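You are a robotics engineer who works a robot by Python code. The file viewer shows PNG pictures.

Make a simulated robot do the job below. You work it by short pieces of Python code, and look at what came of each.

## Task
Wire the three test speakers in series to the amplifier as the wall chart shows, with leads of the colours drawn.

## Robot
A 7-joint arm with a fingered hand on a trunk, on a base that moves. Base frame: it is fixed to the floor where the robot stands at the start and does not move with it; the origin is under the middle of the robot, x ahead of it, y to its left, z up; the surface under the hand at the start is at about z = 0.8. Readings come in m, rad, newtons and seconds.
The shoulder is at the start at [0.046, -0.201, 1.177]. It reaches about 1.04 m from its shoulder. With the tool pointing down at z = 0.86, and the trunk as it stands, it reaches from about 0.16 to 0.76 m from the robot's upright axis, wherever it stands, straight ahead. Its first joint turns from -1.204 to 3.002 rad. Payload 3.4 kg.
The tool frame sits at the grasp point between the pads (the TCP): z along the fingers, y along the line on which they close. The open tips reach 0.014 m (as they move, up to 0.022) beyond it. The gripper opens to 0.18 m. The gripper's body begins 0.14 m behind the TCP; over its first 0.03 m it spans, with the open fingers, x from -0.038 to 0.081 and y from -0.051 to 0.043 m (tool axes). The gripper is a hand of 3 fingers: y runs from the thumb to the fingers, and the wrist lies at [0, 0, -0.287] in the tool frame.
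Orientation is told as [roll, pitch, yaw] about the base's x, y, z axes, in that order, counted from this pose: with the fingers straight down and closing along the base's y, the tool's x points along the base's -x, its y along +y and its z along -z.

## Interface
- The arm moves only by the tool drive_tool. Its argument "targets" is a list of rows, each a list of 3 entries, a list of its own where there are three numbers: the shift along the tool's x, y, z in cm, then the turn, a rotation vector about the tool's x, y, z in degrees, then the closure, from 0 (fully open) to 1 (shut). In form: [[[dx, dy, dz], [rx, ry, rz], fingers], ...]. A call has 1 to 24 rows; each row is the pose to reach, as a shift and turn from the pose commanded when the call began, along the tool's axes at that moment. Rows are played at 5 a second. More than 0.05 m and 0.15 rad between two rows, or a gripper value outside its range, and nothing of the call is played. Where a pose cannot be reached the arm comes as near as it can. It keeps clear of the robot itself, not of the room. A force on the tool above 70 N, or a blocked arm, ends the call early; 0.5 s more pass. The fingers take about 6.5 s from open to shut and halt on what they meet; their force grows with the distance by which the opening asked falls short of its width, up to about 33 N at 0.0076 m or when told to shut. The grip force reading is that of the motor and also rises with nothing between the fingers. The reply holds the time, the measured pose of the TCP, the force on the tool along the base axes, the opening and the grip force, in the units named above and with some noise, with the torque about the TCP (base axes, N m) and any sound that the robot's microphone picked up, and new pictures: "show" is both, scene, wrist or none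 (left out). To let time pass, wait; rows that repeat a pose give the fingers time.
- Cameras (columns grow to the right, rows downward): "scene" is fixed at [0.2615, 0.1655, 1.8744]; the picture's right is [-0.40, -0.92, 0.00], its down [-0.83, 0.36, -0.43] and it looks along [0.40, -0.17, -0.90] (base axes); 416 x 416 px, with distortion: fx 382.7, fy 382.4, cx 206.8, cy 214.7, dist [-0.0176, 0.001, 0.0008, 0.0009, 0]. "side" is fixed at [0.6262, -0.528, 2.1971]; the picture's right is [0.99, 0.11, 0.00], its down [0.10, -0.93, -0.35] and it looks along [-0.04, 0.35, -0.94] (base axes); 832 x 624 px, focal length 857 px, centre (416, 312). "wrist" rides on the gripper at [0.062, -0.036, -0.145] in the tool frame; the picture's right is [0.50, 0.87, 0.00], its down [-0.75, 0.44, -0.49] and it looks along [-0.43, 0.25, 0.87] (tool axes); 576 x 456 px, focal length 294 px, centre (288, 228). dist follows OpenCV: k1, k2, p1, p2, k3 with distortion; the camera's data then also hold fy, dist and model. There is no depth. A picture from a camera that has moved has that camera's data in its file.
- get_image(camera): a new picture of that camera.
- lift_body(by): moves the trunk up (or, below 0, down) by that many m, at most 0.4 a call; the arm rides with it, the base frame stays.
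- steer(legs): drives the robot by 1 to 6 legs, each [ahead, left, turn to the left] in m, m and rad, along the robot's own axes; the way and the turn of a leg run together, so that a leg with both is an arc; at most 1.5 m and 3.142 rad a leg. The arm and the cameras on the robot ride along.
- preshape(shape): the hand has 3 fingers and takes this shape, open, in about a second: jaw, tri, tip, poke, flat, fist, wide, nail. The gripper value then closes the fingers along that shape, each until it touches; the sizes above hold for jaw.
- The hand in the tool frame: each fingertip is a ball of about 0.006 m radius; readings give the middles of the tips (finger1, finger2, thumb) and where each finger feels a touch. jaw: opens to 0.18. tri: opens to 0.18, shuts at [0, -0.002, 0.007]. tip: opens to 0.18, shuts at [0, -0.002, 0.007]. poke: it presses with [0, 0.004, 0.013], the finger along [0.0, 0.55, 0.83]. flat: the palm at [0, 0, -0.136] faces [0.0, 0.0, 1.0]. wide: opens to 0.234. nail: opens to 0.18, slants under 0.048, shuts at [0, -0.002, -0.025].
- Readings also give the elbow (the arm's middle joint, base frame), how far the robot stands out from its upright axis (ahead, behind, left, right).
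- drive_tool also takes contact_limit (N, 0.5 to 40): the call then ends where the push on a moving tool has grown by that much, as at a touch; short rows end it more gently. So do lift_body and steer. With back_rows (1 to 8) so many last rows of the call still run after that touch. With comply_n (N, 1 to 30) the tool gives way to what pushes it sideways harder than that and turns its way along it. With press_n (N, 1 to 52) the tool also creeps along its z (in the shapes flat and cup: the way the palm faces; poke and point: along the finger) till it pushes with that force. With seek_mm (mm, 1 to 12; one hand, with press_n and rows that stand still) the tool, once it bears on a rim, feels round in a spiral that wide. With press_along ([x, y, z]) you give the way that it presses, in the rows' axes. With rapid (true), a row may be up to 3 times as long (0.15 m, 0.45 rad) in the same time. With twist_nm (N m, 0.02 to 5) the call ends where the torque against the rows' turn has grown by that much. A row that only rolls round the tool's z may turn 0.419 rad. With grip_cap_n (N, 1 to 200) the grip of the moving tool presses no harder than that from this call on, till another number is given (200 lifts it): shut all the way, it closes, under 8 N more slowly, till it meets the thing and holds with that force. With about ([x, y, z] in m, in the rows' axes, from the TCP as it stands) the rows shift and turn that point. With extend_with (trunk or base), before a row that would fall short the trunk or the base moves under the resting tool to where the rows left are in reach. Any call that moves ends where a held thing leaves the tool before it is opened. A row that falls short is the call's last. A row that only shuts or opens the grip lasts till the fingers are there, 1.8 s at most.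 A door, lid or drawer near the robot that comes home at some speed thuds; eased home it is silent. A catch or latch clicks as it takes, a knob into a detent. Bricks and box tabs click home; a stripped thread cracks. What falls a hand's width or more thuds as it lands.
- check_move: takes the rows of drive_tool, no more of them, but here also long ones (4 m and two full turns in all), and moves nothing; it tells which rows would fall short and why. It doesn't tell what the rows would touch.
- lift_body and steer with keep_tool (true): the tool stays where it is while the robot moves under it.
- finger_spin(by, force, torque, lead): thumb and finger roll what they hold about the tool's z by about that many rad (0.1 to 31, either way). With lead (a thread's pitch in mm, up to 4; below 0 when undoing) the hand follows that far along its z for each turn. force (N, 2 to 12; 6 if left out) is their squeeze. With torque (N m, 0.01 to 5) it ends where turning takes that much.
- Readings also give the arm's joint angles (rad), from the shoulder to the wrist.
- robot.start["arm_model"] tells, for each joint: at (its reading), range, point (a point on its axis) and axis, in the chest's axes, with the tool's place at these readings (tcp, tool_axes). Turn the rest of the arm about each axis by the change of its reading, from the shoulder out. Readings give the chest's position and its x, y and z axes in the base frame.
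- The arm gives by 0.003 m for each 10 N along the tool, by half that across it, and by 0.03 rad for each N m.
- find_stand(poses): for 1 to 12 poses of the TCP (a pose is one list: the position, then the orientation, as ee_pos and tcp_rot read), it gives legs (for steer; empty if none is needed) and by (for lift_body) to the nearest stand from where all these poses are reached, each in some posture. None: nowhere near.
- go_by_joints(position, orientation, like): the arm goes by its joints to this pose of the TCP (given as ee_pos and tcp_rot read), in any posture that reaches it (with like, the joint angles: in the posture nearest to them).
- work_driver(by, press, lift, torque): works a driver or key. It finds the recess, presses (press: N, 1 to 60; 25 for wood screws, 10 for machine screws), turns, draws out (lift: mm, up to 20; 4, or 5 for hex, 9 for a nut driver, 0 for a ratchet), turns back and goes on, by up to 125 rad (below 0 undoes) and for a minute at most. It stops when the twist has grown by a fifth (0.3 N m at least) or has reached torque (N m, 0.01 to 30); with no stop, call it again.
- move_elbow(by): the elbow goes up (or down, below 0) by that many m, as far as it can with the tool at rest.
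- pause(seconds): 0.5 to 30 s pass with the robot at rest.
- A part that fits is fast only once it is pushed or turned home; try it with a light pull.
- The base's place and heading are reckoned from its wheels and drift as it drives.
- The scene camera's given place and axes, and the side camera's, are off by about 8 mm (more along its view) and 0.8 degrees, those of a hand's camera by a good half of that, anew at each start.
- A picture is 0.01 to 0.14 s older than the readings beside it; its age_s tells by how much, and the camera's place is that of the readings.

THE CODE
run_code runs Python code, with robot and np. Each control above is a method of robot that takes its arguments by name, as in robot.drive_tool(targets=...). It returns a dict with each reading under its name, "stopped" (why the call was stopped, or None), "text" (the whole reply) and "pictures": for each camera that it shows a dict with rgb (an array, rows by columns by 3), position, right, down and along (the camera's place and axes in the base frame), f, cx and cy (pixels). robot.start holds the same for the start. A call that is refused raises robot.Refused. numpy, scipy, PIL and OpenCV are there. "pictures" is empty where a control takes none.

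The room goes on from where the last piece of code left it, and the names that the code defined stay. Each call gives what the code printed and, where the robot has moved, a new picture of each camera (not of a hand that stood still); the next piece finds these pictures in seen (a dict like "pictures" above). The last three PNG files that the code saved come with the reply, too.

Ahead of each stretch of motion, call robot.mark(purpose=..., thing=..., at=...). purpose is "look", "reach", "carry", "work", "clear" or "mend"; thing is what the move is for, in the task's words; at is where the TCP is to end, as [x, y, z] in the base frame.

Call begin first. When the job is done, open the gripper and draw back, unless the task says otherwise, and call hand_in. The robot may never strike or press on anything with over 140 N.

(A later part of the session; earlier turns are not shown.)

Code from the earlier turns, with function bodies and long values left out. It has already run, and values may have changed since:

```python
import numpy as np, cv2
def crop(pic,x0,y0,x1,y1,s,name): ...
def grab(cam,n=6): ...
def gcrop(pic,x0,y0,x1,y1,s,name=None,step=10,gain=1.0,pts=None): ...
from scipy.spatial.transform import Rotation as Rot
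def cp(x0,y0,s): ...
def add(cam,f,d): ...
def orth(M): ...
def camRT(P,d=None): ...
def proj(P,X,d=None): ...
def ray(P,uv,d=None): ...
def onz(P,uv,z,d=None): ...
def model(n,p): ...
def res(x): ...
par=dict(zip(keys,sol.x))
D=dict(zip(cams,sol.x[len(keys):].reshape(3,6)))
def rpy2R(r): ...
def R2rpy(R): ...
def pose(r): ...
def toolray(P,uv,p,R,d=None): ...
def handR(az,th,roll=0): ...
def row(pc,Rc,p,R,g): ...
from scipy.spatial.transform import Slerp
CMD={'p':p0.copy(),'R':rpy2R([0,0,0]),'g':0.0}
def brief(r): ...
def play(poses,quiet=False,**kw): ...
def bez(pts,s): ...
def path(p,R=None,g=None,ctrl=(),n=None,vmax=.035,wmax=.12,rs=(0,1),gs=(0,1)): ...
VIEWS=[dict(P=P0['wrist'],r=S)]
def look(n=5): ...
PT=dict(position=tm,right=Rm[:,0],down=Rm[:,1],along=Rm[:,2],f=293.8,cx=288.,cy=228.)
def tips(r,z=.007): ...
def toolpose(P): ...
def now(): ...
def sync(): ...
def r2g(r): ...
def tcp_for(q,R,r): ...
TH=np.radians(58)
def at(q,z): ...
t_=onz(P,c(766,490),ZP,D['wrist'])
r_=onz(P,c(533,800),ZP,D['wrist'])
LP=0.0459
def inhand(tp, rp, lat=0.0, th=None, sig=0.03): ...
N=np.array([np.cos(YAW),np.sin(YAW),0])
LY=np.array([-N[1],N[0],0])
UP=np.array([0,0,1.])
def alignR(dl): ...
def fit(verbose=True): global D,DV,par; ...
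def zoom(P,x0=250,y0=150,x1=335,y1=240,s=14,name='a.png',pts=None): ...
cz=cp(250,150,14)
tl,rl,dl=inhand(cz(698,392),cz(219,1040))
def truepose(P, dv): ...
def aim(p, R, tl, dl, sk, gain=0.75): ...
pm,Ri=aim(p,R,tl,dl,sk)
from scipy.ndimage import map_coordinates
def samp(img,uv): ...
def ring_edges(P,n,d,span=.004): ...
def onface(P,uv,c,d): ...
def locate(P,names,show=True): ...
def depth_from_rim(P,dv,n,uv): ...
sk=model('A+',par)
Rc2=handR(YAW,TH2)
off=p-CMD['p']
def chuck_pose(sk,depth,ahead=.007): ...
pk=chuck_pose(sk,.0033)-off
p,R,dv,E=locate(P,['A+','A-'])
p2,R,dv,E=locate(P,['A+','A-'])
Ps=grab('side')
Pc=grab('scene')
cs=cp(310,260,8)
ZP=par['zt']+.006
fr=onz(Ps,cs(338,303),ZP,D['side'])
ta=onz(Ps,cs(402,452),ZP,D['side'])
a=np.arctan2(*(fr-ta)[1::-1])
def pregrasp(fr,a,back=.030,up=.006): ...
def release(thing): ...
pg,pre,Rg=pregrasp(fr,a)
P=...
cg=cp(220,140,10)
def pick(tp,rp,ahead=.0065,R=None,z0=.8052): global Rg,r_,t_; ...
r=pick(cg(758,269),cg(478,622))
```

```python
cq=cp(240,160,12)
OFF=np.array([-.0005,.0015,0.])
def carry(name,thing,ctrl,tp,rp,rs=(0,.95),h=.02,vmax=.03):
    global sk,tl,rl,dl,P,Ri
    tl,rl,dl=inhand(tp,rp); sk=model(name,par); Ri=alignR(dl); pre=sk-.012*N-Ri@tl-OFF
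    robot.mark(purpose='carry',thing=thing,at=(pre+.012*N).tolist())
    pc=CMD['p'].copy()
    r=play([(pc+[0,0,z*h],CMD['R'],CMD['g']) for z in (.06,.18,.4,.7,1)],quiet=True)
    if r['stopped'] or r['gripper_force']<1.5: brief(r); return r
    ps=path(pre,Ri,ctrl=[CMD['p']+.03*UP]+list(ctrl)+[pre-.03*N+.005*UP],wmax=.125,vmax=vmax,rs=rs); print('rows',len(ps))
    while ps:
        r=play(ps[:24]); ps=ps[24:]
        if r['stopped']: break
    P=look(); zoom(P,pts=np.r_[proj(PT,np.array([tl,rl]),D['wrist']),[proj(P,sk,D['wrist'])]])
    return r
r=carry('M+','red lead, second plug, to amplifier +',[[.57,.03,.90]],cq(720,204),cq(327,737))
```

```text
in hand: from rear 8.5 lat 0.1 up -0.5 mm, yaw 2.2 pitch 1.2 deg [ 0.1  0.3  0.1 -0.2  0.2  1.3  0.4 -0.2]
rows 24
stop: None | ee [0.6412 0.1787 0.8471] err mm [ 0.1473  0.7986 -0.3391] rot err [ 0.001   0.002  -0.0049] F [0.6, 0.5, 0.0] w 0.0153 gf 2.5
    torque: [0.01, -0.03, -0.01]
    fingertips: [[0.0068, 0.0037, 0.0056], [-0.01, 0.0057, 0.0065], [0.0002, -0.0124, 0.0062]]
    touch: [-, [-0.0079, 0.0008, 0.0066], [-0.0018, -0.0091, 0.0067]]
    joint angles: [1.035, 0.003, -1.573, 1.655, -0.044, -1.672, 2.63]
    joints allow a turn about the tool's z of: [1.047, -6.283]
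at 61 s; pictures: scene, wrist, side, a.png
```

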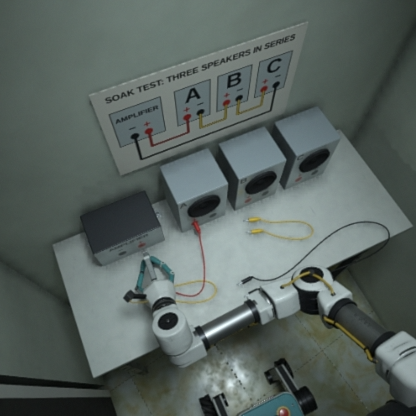

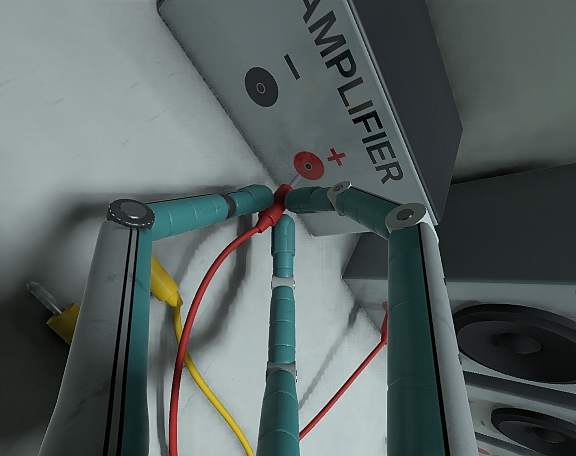

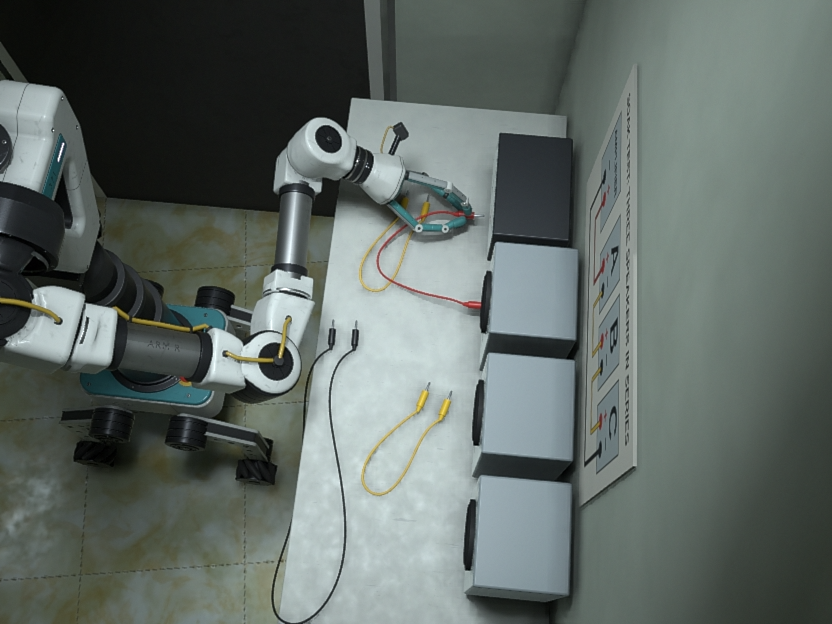

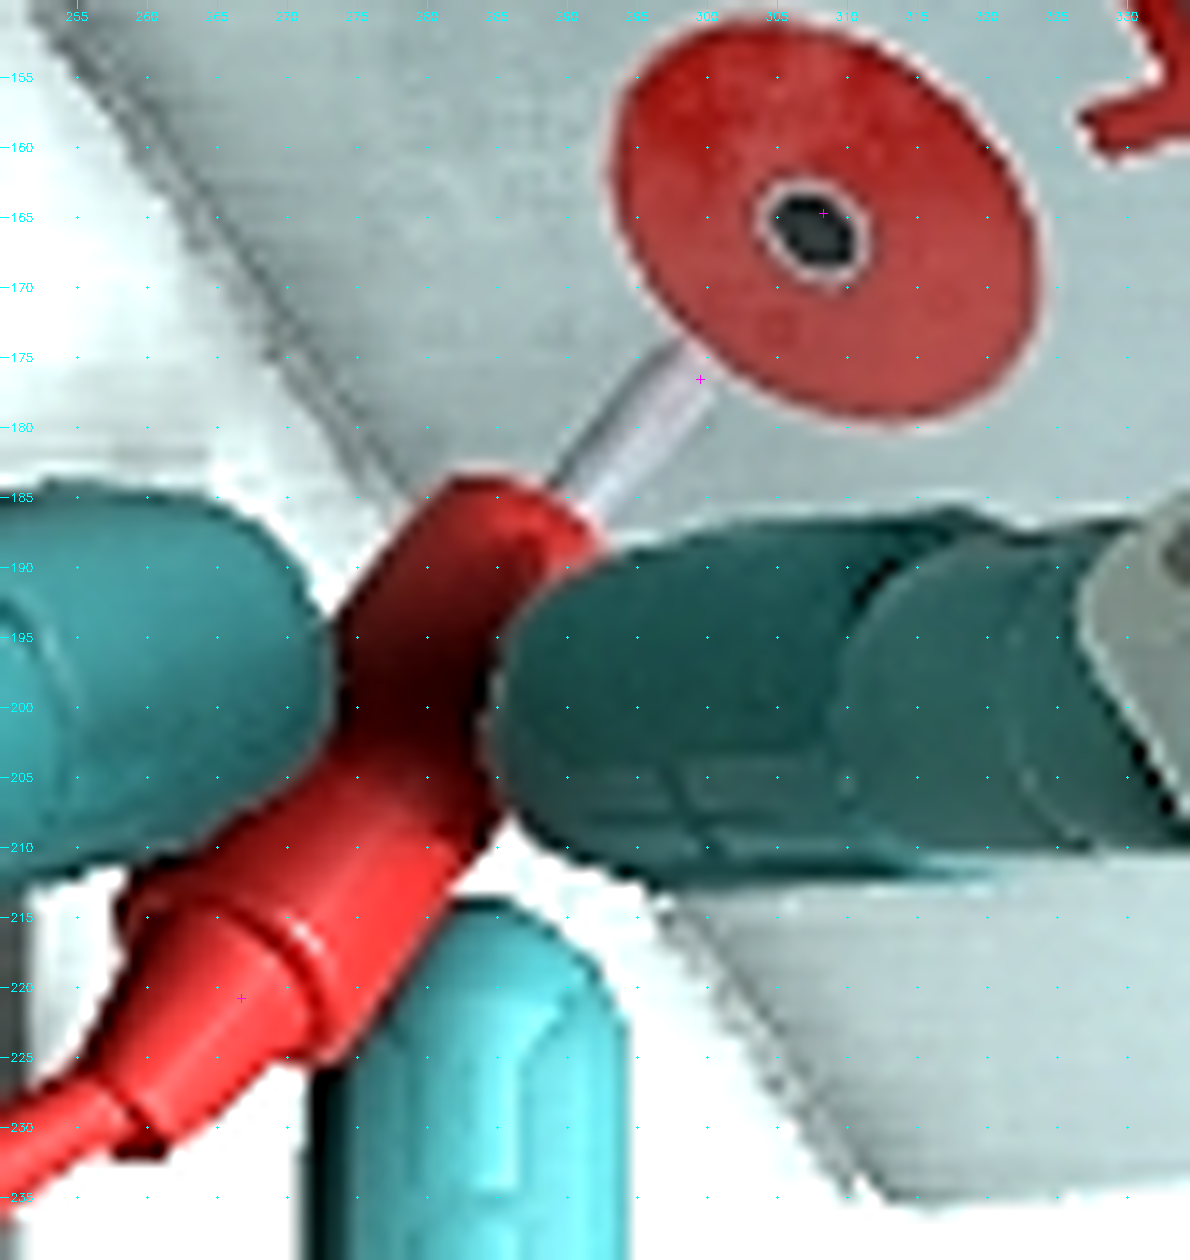

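```python
def other(n): return n[0]+('-' if n[1]=='+' else '+')
def start_pin(name,tp,rp,names=None,bias=np.zeros(3)):
    global tl,rl,dl,pm,Ri,P,p,R,dv,off
    names=names or [name,other(name)]
    tl,rl,dl=inhand(tp,rp); p,R,dv,E=locate(VIEWS[-1]['P'],names); sk=model(name,par)+bias
    print('hole - tip mm',np.array([N,LY,UP])@(sk-p-R@tl)*1e3,'dir',np.degrees(np.array([LY,UP])@(R@dl)))
    off=p-CMD['p']; pm,Ri=aim(p,R,tl,dl,sk)
    robot.mark(purpose='work',thing='plug into socket '+name.replace('M','amplifier '),at=(pm+.0045*N).tolist())
    p0_=CMD['p'].copy(); sl=Slerp([0,1],Rot.from_matrix([CMD['R'],Ri])); s0=(p0_-pm)@N; lat=p0_-pm-s0*N
    ps=[(pm+(s0+(-.003-s0)*k)*N+lat*(1-w),sl(w).as_matrix(),CMD['g']) for k,w in [(.25,.4),(.55,.8),(.8,1),(1,1)]]
    ps+=[(pm+s*N,Ri,CMD['g']) for s in np.arange(-.002,.0056,.001)]
    r=play(ps,contact_limit=2.5)
    P=look(); p,R,dv,E=locate(P,names); s=(p-off-pm)@N; print('travel past mouth',s)
    if r['stopped']: CMD['p']=pm+s*N
    zoom(P,pts=np.r_[proj(PT,np.array([tl,rl]),D['wrist'])])
    return r
r=start_pin('M+',cz(700,343),cz(224,983))
```

```text
in hand: from rear 7.0 lat 0.3 up -2.2 mm, yaw 3.6 pitch 3.7 deg [ 0.   0.6  0.4 -0.3  0.7  2.1  1.1 -1.1]
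rings {'M+': 72, 'M-': 72} dv mm [ 0.0439 -0.4428 -1.2508] dr 0.1 res 0.14 tool-cmd mm [-1.6947  1.7033 -0.5293]
hole - tip mm [11.8318 -1.2204  0.6633] dir [1.1804 2.3602]
stop: None | ee [0.6567 0.1787 0.8503] err mm [-1.4991  1.0735  0.929 ] rot err [ 0.0006 -0.006   0.0034] F [-1.6, -0.8, -0.3] w 0.0154 gf 3.4
    torque: [0.03, 0.02, -0.01]
    fingertips: [[0.0068, 0.0037, 0.0056], [-0.01, 0.0057, 0.0065], [0.0002, -0.0124, 0.0062]]
    touch: [-, [-0.008, 0.0007, 0.0072], [-0.002, -0.0092, 0.0069]]
    joint angles: [1.049, -0.007, -1.538, 1.613, -0.009, -1.648, 2.601]
    joints allow a turn about the tool's z of: [1.047, -6.283]
rings {'M+': 45, 'M-': 72} dv mm [-0.6268  0.4455 -2.3219] dr 0.08 res 0.16 tool-cmd mm [-2.2607  2.0249  0.3857]
travel past mouth 0.004439968133271263
at 64 s; pictures: scene, wrist, side, a.png
```

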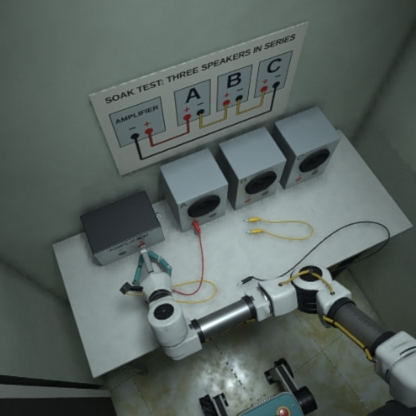

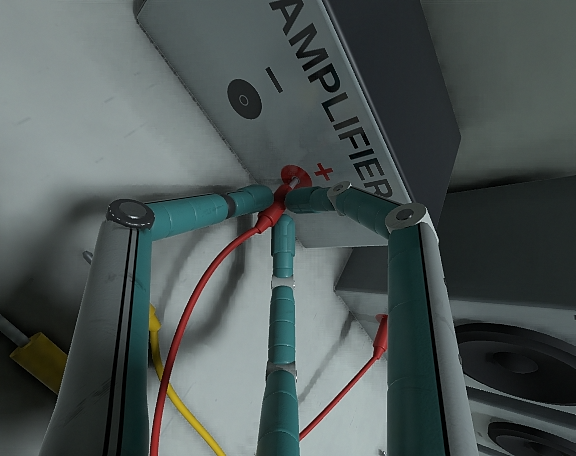

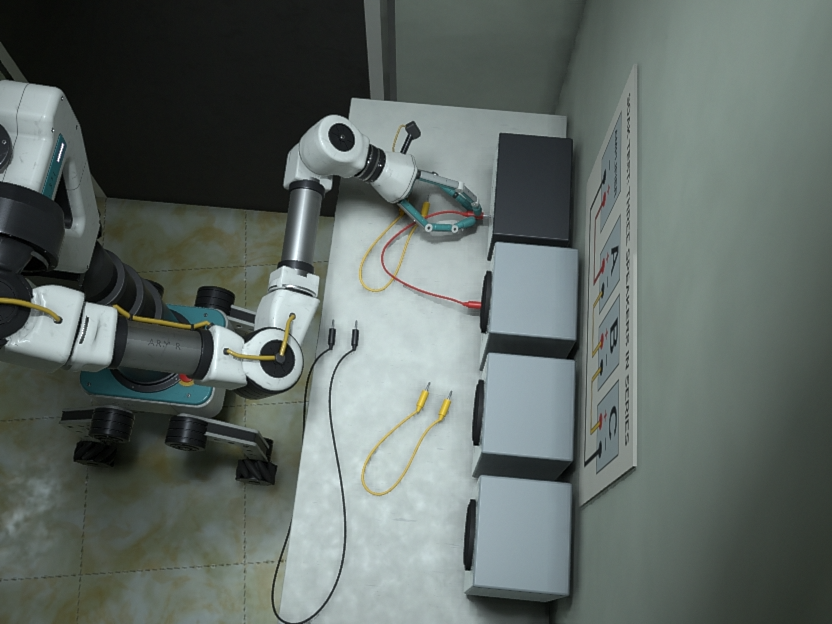

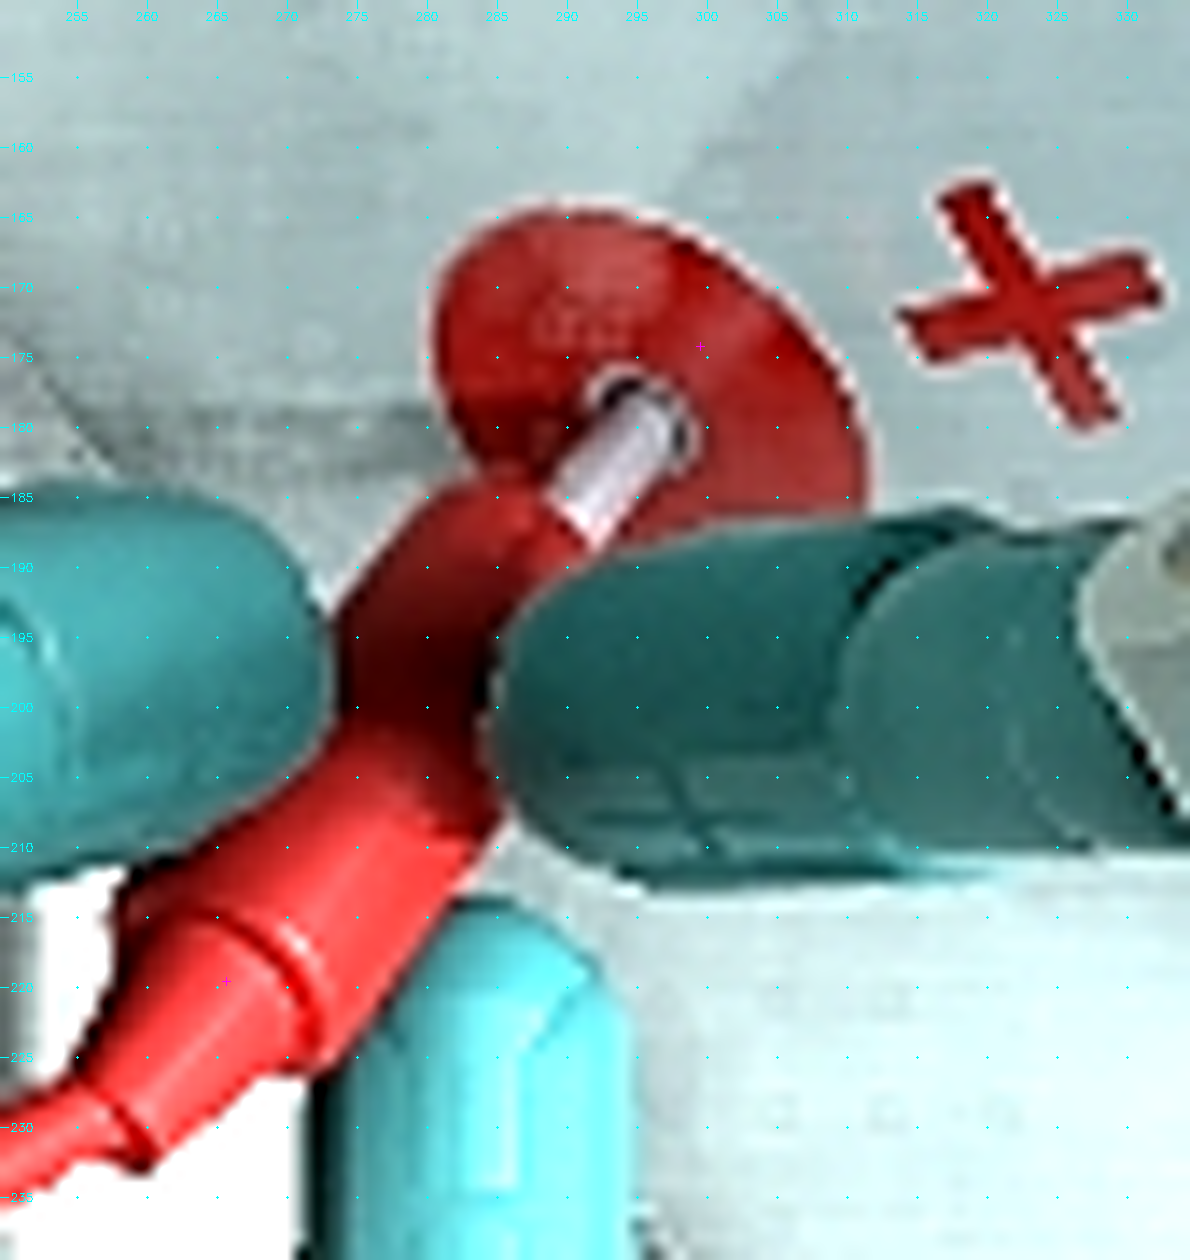

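```python
def regrip(name,rp,names=None,nudge=0.):
    global pk,P,p,R,dv,dep0
    names=names or [name,other(name)]; sk=model(name,par)
    dep0,e=depth_from_rim(VIEWS[-1]['P'],dv,name,rp); print('depth',dep0,e)
    if dep0<.0025: print('too shallow'); return
    o=p-CMD['p']; o=o-(o@N)*N+(off@N)*N
    pk=chuck_pose(sk,dep0,.0075)-o+.0004*UP; pc=CMD['p']+nudge*N; R1=CMD['R']; sl=Slerp([0,1],Rot.from_matrix([R1,Rc2]))
    ps=[(pc,R1,CMD['g'])]*(2 if nudge else 0)+[(pc,R1,r2g(.014)),(pc,R1,r2g(.0165))]
    ps+=[(pc+(pk-pc)*s,sl(s).as_matrix(),r2g(.0165)) for s in (.2,.5,.8,1)]
    ps+=[(pk,Rc2,1.0)]*4
    r=play(ps,grip_cap_n=15) if not nudge else (play(ps[:4],quiet=True),play(ps[4:],grip_cap_n=15))[1]
    P=look(); zoom(P,240,150,335,250,12); p,R,dv,E=locate(P,names); return r
r=regrip('M+',cz(222,986),nudge=.001)
```

```text
depth 0.0044 0.18094455881466562
stop: None | ee [0.6545 0.1798 0.8413] err mm [0.3362 2.2168 0.2011] rot err [-0.0014 -0.0026 -0.0004] F [-0.7, -0.2, 1.2] w 0.0108 gf 10.5
    mean force: [0.43, -0.07, 1.7]
    torque: [-0.01, -0.06, 0.02]
    fingertips: [[0.0078, 0.0041, 0.0062], [-0.0086, 0.0058, 0.0066], [0.0003, -0.0101, 0.0058]]
    touch: [[0.0063, 0.0026, 0.01], [-0.0061, 0.0046, 0.0063], [-0.0009, -0.0072, 0.0058]]
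    joint angles: [0.984, 0.037, -1.625, 1.6, -0.26, -1.56, 2.66]
    joints allow a turn about the tool's z of: [1.047, -6.283]
rings {'M+': 43, 'M-': 72} dv mm [-1.1171  1.856  -1.215 ] dr 0.07 res 0.14 tool-cmd mm [-2.3036  2.1656  0.1356]
at 68 s; pictures: scene, wrist, side, a.png
```

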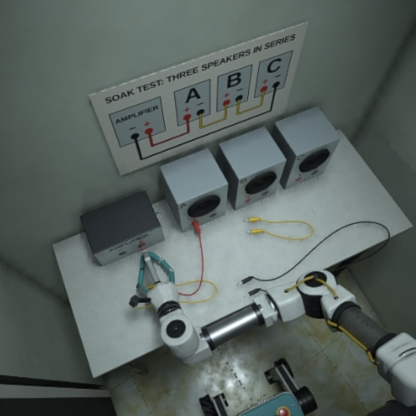

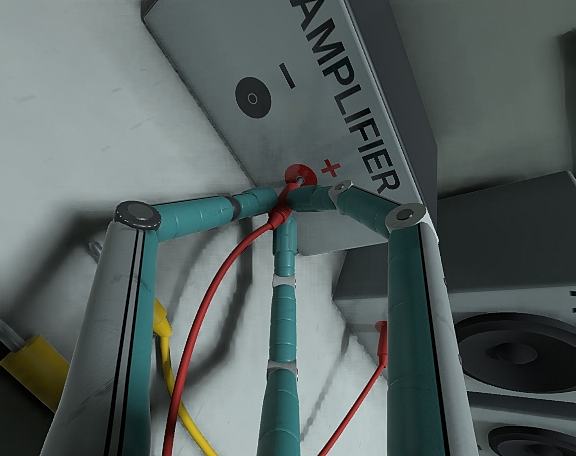

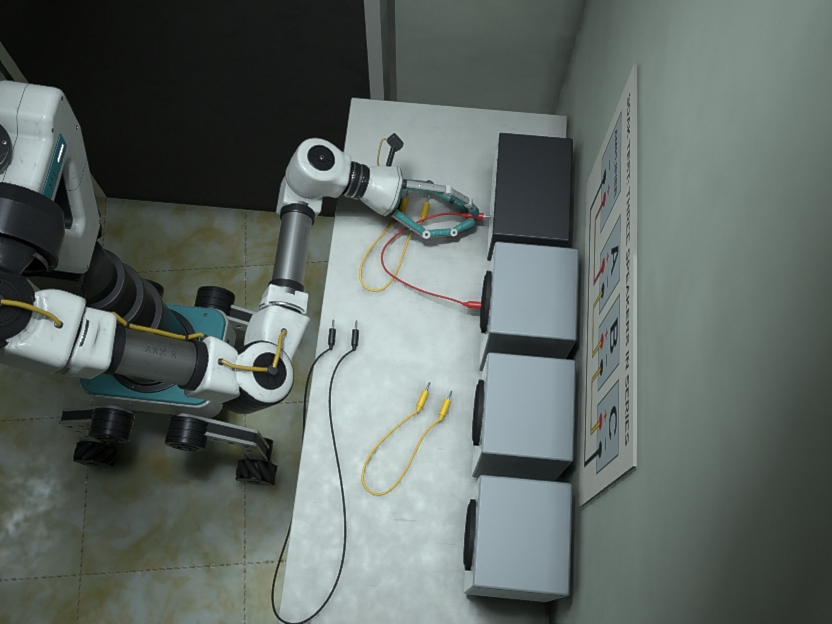

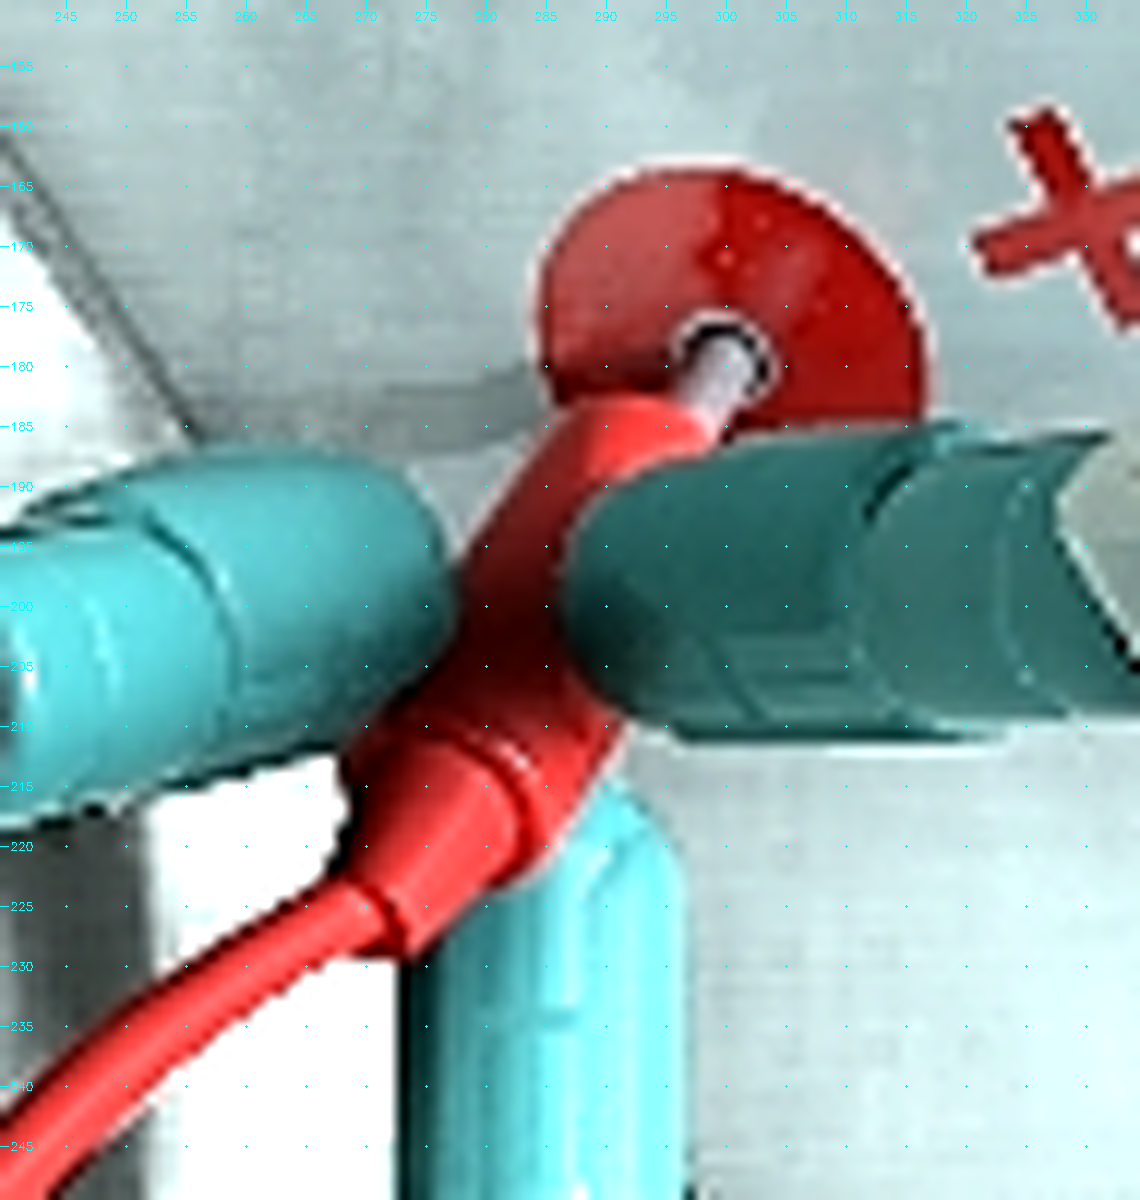

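```python
def home(name,names=None,travel=.022):
    global P,p,R,dv
    names=names or [name,other(name)]; p_0=p.copy()
    robot.mark(purpose='work',thing='plug home in socket '+name.replace('M','amplifier '),at=(pk+.014*N).tolist())
    ss=np.r_[.001,np.linspace(.003,travel-.002,9),travel-.001,travel]
    r=play([(pk+s*N,Rc2,1.0) for s in ss],contact_limit=15)
    P=look(); p,R,dv,E=locate(P,names); s=(p-p_0)@N; print('travel',s)
    F=-np.array(r['contact_force'])@N
    if r['stopped']: CMD['p']=pk+(s+F*.00045)*N
    zoom(P,240,150,335,250,12)
    if 'snap' in r['text']:
        pc=CMD['p'].copy(); b=(F+2.5)*.0005
        r=play([(pc-k*b*N,Rc2,1.0) for k in (.4,.8,1,1)])
        P=look(); p2,R,dv,E=locate(P,names); print('moved in pull',(p2-p)@N)
        zoom(P,240,150,335,250,12,'b.png')
    return r
r=home('M+')
```

```text
stop: stopped in row 12: the force on the tool changed by as much as was asked; the commanded pose now lies on the row's line, as far along as the tool got | ee [0.6666 0.1802 0.8425] err mm [-9.5602  2.2177  1.4011] rot err [-0.0001  0.001   0.0054] F [-4.3, -0.4, 1.5] w 0.0124 gf 14.8
    torque: [-0.01, -0.07, -0.04]
    fingertips: [[0.0078, 0.0041, 0.0062], [-0.0081, 0.0056, 0.0064], [0.0003, -0.0101, 0.0058]]
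    touch: [[0.0066, 0.0032, 0.0089], [-0.0059, 0.0033, 0.0064], [0.0, -0.0078, 0.0057]]
    joint angles: [0.988, 0.03, -1.602, 1.566, -0.255, -1.524, 2.648]
    joints allow a turn about the tool's z of: [1.047, -6.283]
    heard: snap
    stopped in row 12: the force on the tool changed by as much as was asked; the commanded pose now lies on the row's line, as far along as the tool got
rings {'M+': 30, 'M-': 72} dv mm [-2.1276  0.1379 -2.1704] dr 0.11 res 0.1 tool-cmd mm [-0.7911  0.4894  0.2967]
travel 0.01396353059528742
stop: None | ee [0.6658 0.1781 0.8424] err mm [-0.8599  0.2901  1.3011] rot err [ 0.0011 -0.0042  0.0016] F [2.5, 1.4, 3.7] w 0.0123 gf 15.2
    torque: [0.01, -0.05, -0.03]
    fingertips: [[0.0078, 0.0041, 0.0062], [-0.0084, 0.0063, 0.0071], [0.0003, -0.0101, 0.0058]]
    touch: [[0.0059, 0.0031, 0.0085], [-0.0051, 0.0029, 0.0053], [-0.0002, -0.0071, 0.0058]]
    joint angles: [0.984, 0.033, -1.602, 1.569, -0.262, -1.527, 2.648]
    joints allow a turn about the tool's z of: [1.047, -6.283]
rings {'M+': 31, 'M-': 72} dv mm [-0.5583  0.9056 -0.705 ] dr 0.16 res 0.11 tool-cmd mm [-1.6721  2.2834  1.4268]
moved in pull -0.0008317317605340209
at 72 s; pictures: scene, wrist, side, a.png, b.png
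```

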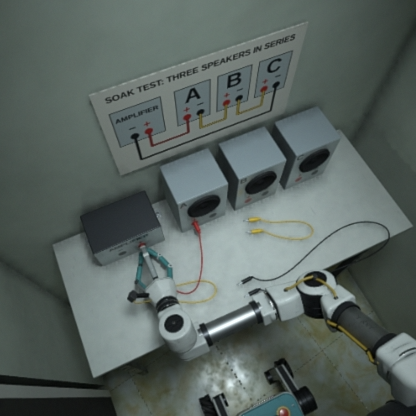

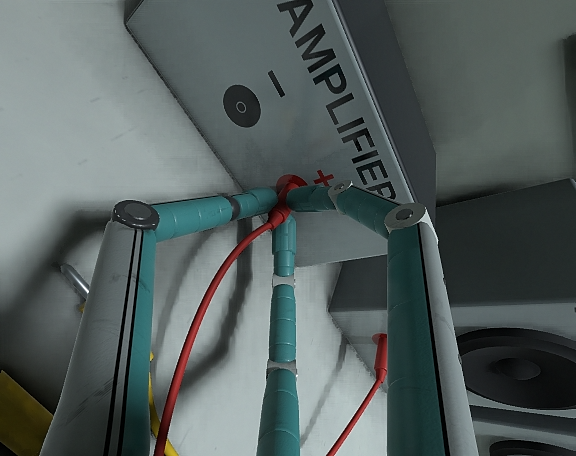

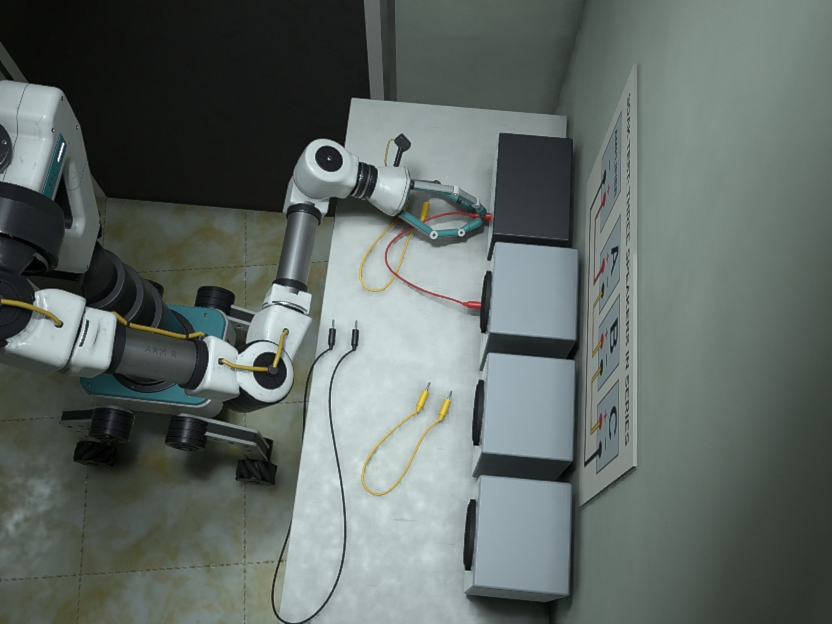

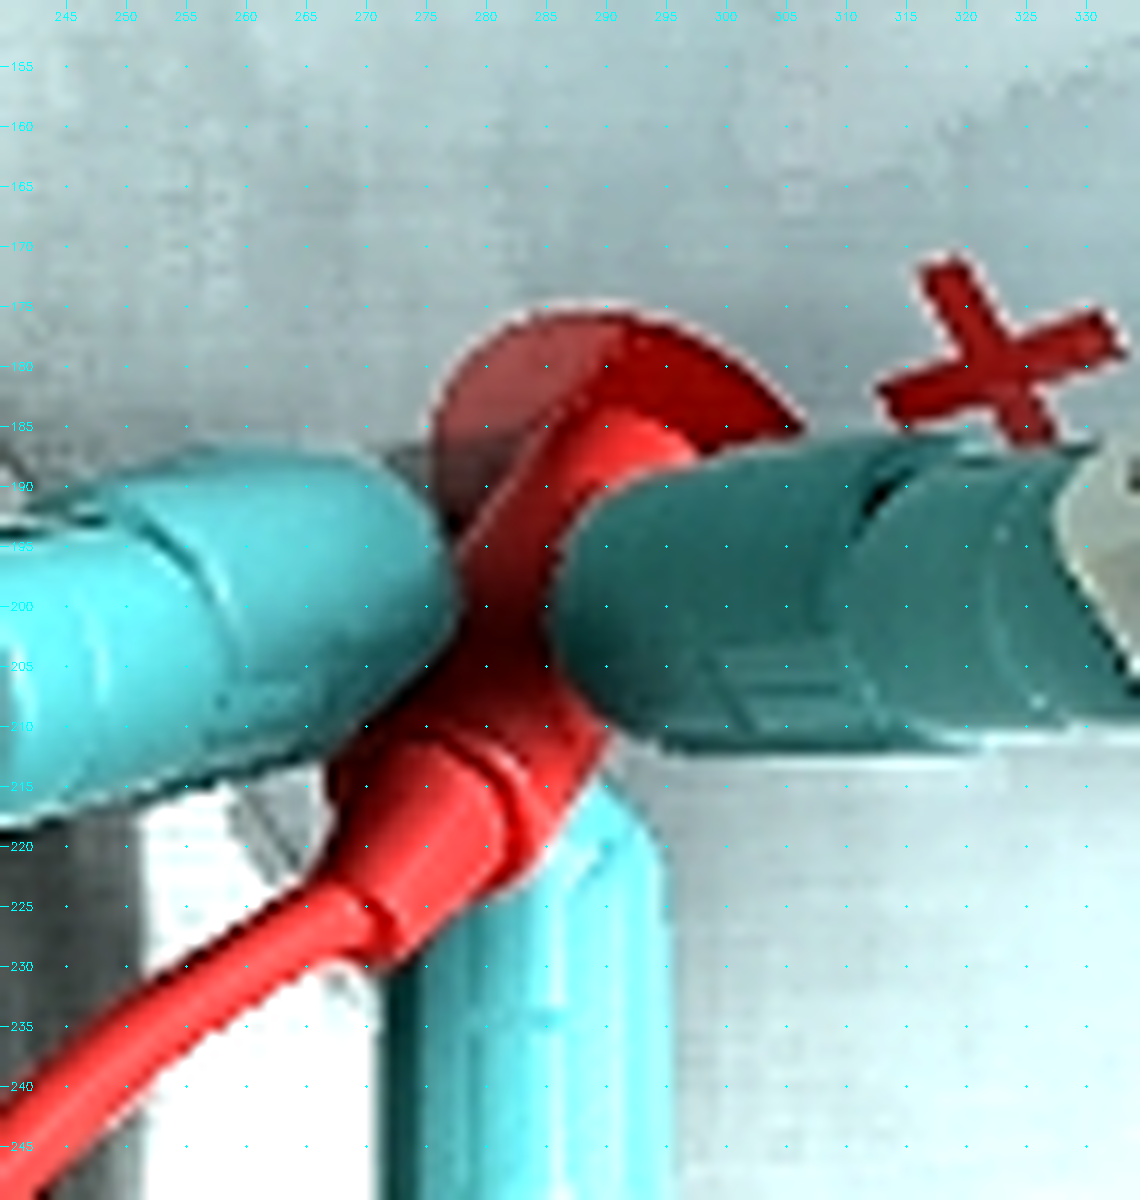

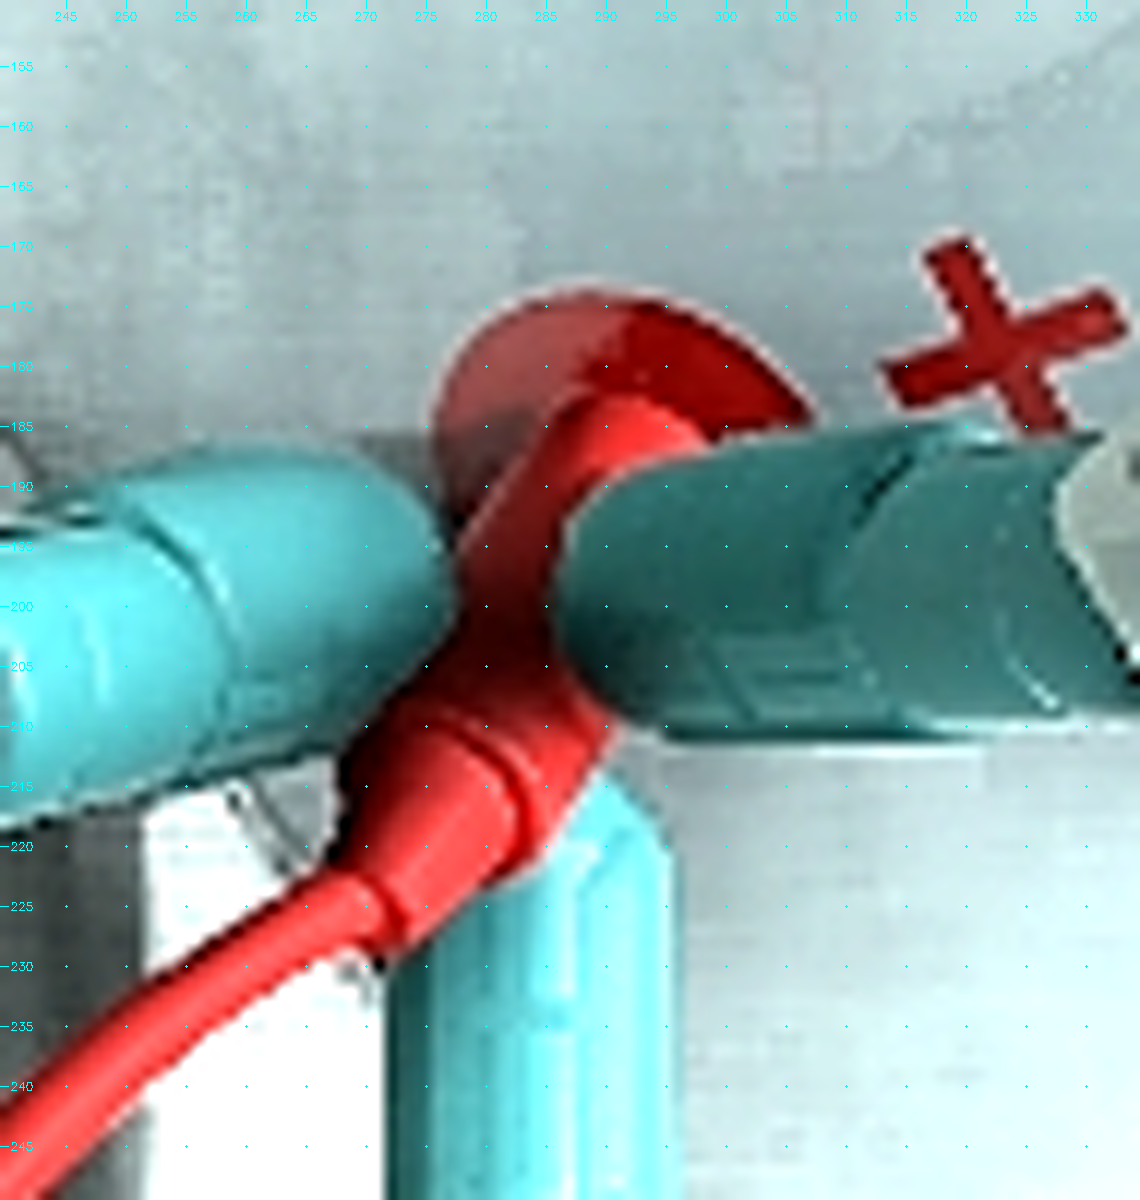

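```python
r=release('red plug in amplifier +')
fr=model('Y4f',par); a=par['Y4a']; f=np.array([np.cos(a),np.sin(a),0])
TH=np.radians(55)
pg,pre,Rg=pregrasp(fr,a,0,0); pre=pg+.05*UP+.022*f-OFF
print(robot.check_move(targets=[row(CMD['p'],CMD['R'],pre,Rg,.85),row(CMD['p'],CMD['R'],pg,Rg,.85)])['text'])
if not r['stopped'] and r['gripper_width']>.02:
    robot.mark(purpose='reach',thing='first yellow lead, first plug',at=pg.tolist())
    ps=path(pre,Rg,ctrl=[CMD['p']-.025*N+.03*UP,pre+.03*UP],wmax=.12,rs=(.08,.97)); print(len(ps))
    r=play(ps)
    P=look(); gcrop(P,150,100,330,280,7,'a.png',pts=proj(P,np.array([model(n,par) for n in ['Y4t','Y4r','Y3t','Y3r']]),D['wrist']))
    Ps=grab('side'); gcrop(Ps,345,180,505,320,7,'b.png',step=10)
```

```text
stop: None | ee [0.6516 0.1786 0.855 ] err mm [-1.0622  1.0441 -0.0989] rot err [-0.0028  0.0006  0.001 ] F [0.4, 0.8, -0.6] w 0.0255 gf 0.1
    torque: [0.05, -0.01, -0.02]
    fingertips: [[0.0173, 0.009, 0.0078], [-0.0161, 0.0087, 0.0076], [-0.0006, -0.0191, 0.0073]]
    joint angles: [0.976, 0.033, -1.59, 1.627, -0.265, -1.58, 2.62]
    joints allow a turn about the tool's z of: [1.047, -6.283]
every row is in reach
fingertips at the last pose, as now bent (base frame): [[0.574, 0.207, 0.826], [0.589, 0.188, 0.803], [0.557, 0.191, 0.803]]
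19
stop: None | ee [0.5745 0.2082 0.8652] err mm [-2.0631 -0.4983  0.3407] rot err [ 0.0026 -0.0042 -0.001 ] F [0.1, -0.3, 0.0] w 0.0255 gf 0.1
    torque: [0.02, 0.04, 0.02]
    fingertips: [[0.0158, 0.0089, 0.0088], [-0.0161, 0.0087, 0.0076], [-0.0006, -0.0191, 0.0073]]
    joint angles: [1.841, 0.339, -2.29, 1.824, 1.004, 0.08, 1.597]
    joints allow a turn about the tool's z of: [1.745, -6.283]
at 79 s; pictures: scene, wrist, side, a.png, b.png
```

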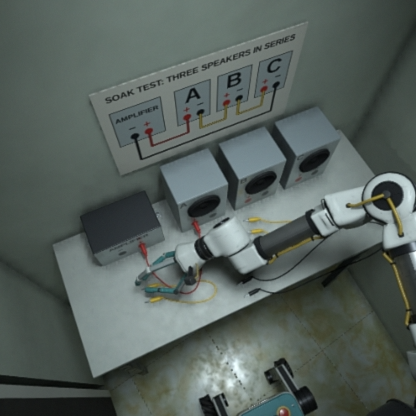

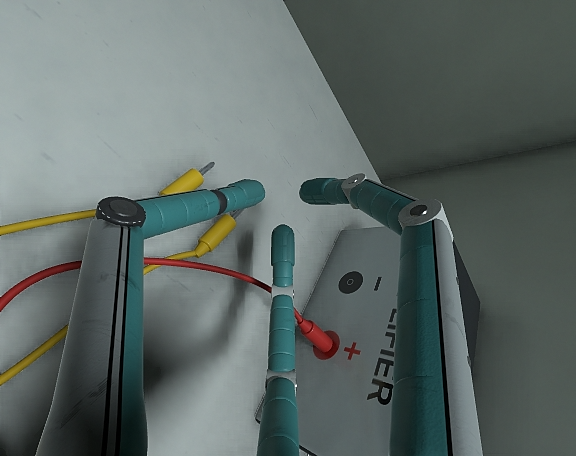

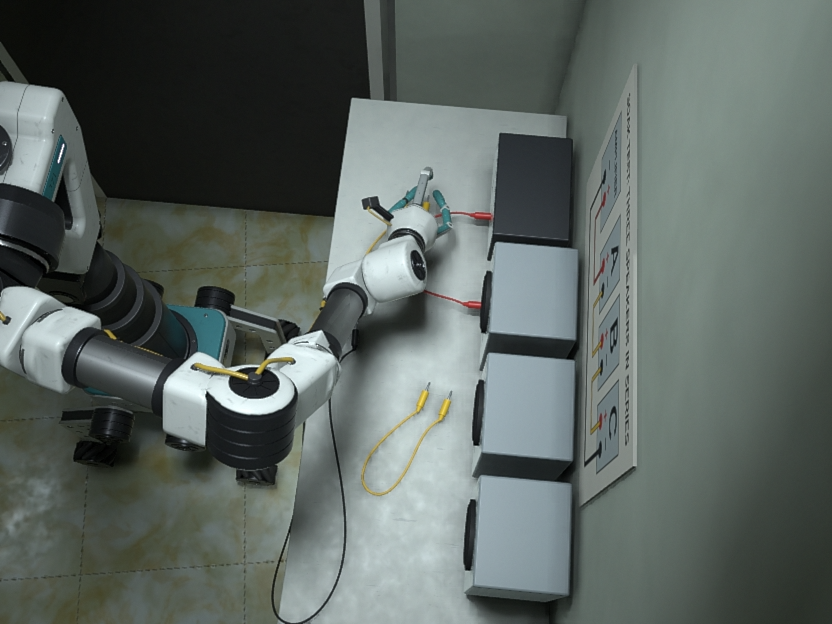

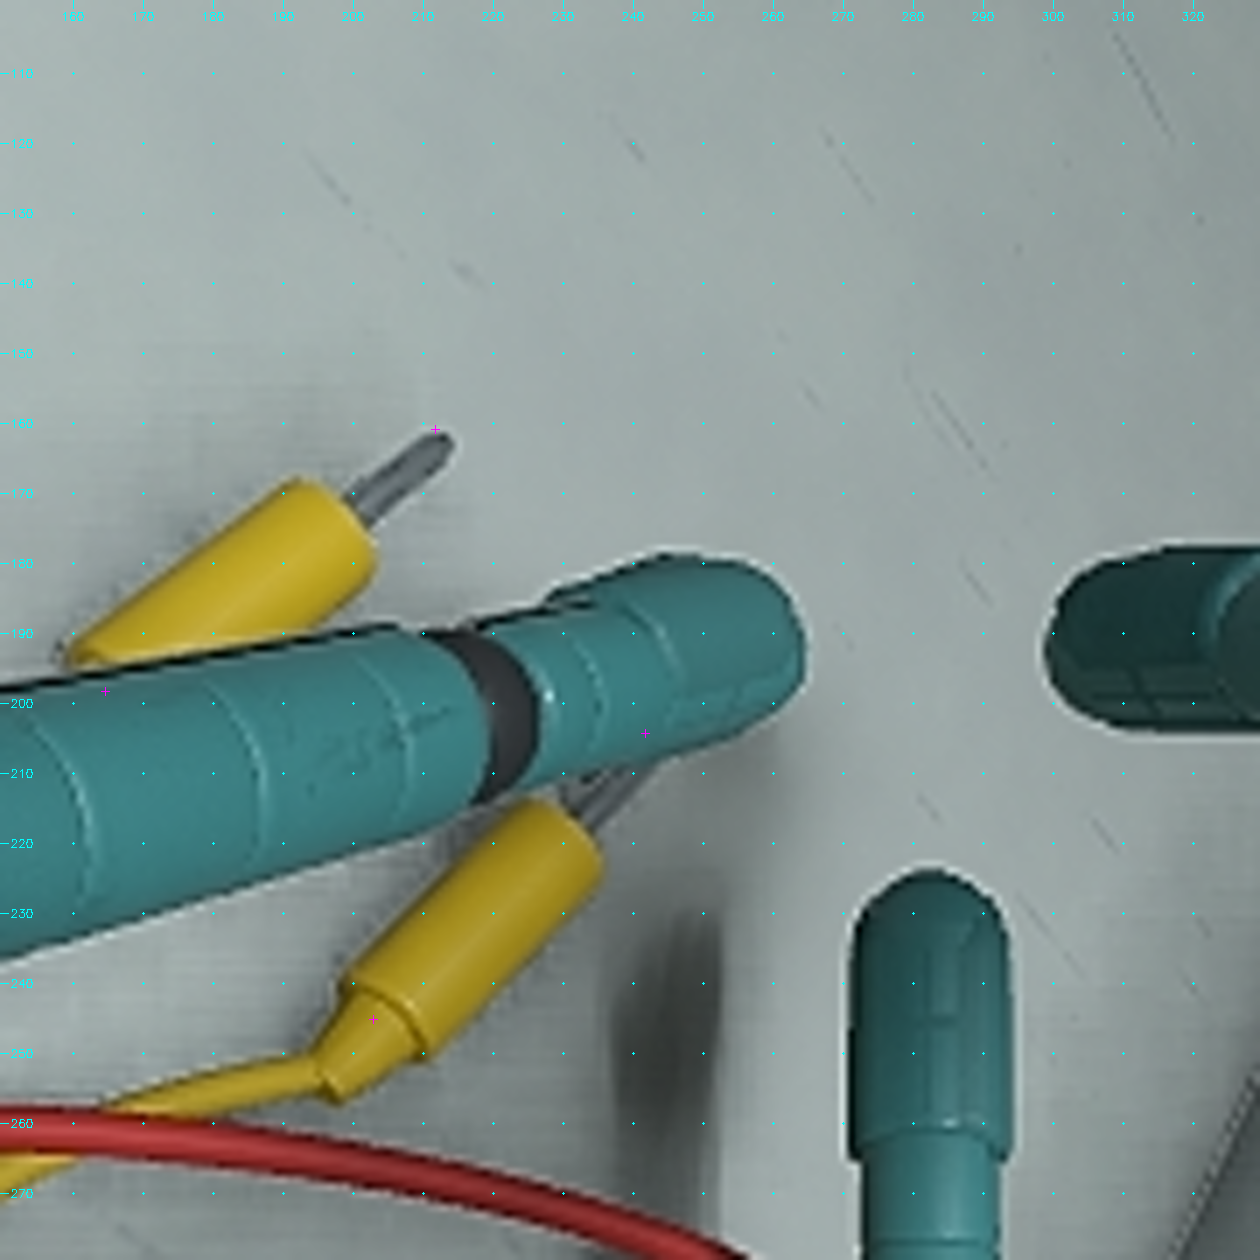

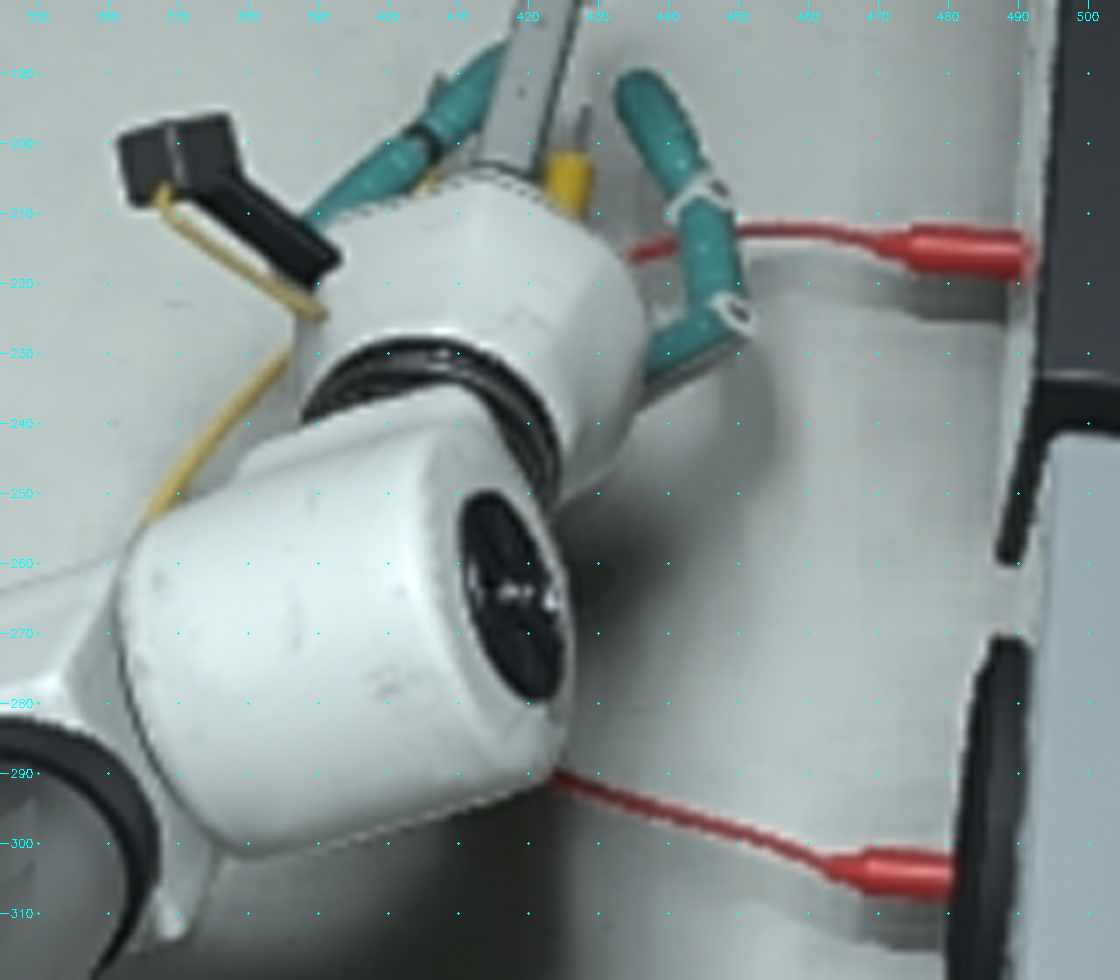

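```python
def redmask(P):
    a=P['rgb'].astype(float); return (a[...,0]>1.7*a[...,1])&(a[...,0]>50)
from scipy.ndimage import distance_transform_edt as edt
M=redmask(P); dist=edt(~M)-edt(M)
for uv in [(455,212.3),(436,215.5),(424,221),(410,230),(395,243)]:
    zs=np.arange(.80,.86,.001); X=np.array([onz(Ps,uv,z,D['side']) for z in zs]); w=proj(P,X,D['wrist'])
    dd=map_coordinates(dist,[w[:,1],w[:,0]],order=1,cval=99); i=dd.argmin(); print(uv,X[i],w[i],dd[i])
print(model('Y4r',par))
```

```text
(455, 212.3) [0.6292 0.1875 0.823 ] [269.9116 288.6076] -1.0537161312873702
(436, 215.5) [0.5962 0.1763 0.825 ] [235.2632 273.9899] -2.9916945043583576
(424, 221) [0.5758 0.1671 0.817 ] [199.8283 265.8521] -2.9789747994803983
(410, 230) [0.5524 0.1525 0.805 ] [148.1143 260.6837] -3.0126815436744407
(395, 243) [0.5283 0.1264 0.8   ] [ 74.5268 271.0529] 3.052850599406213
[0.5734 0.1829 0.8056]
at 79 s; pictures: none, as the robot has not moved
```

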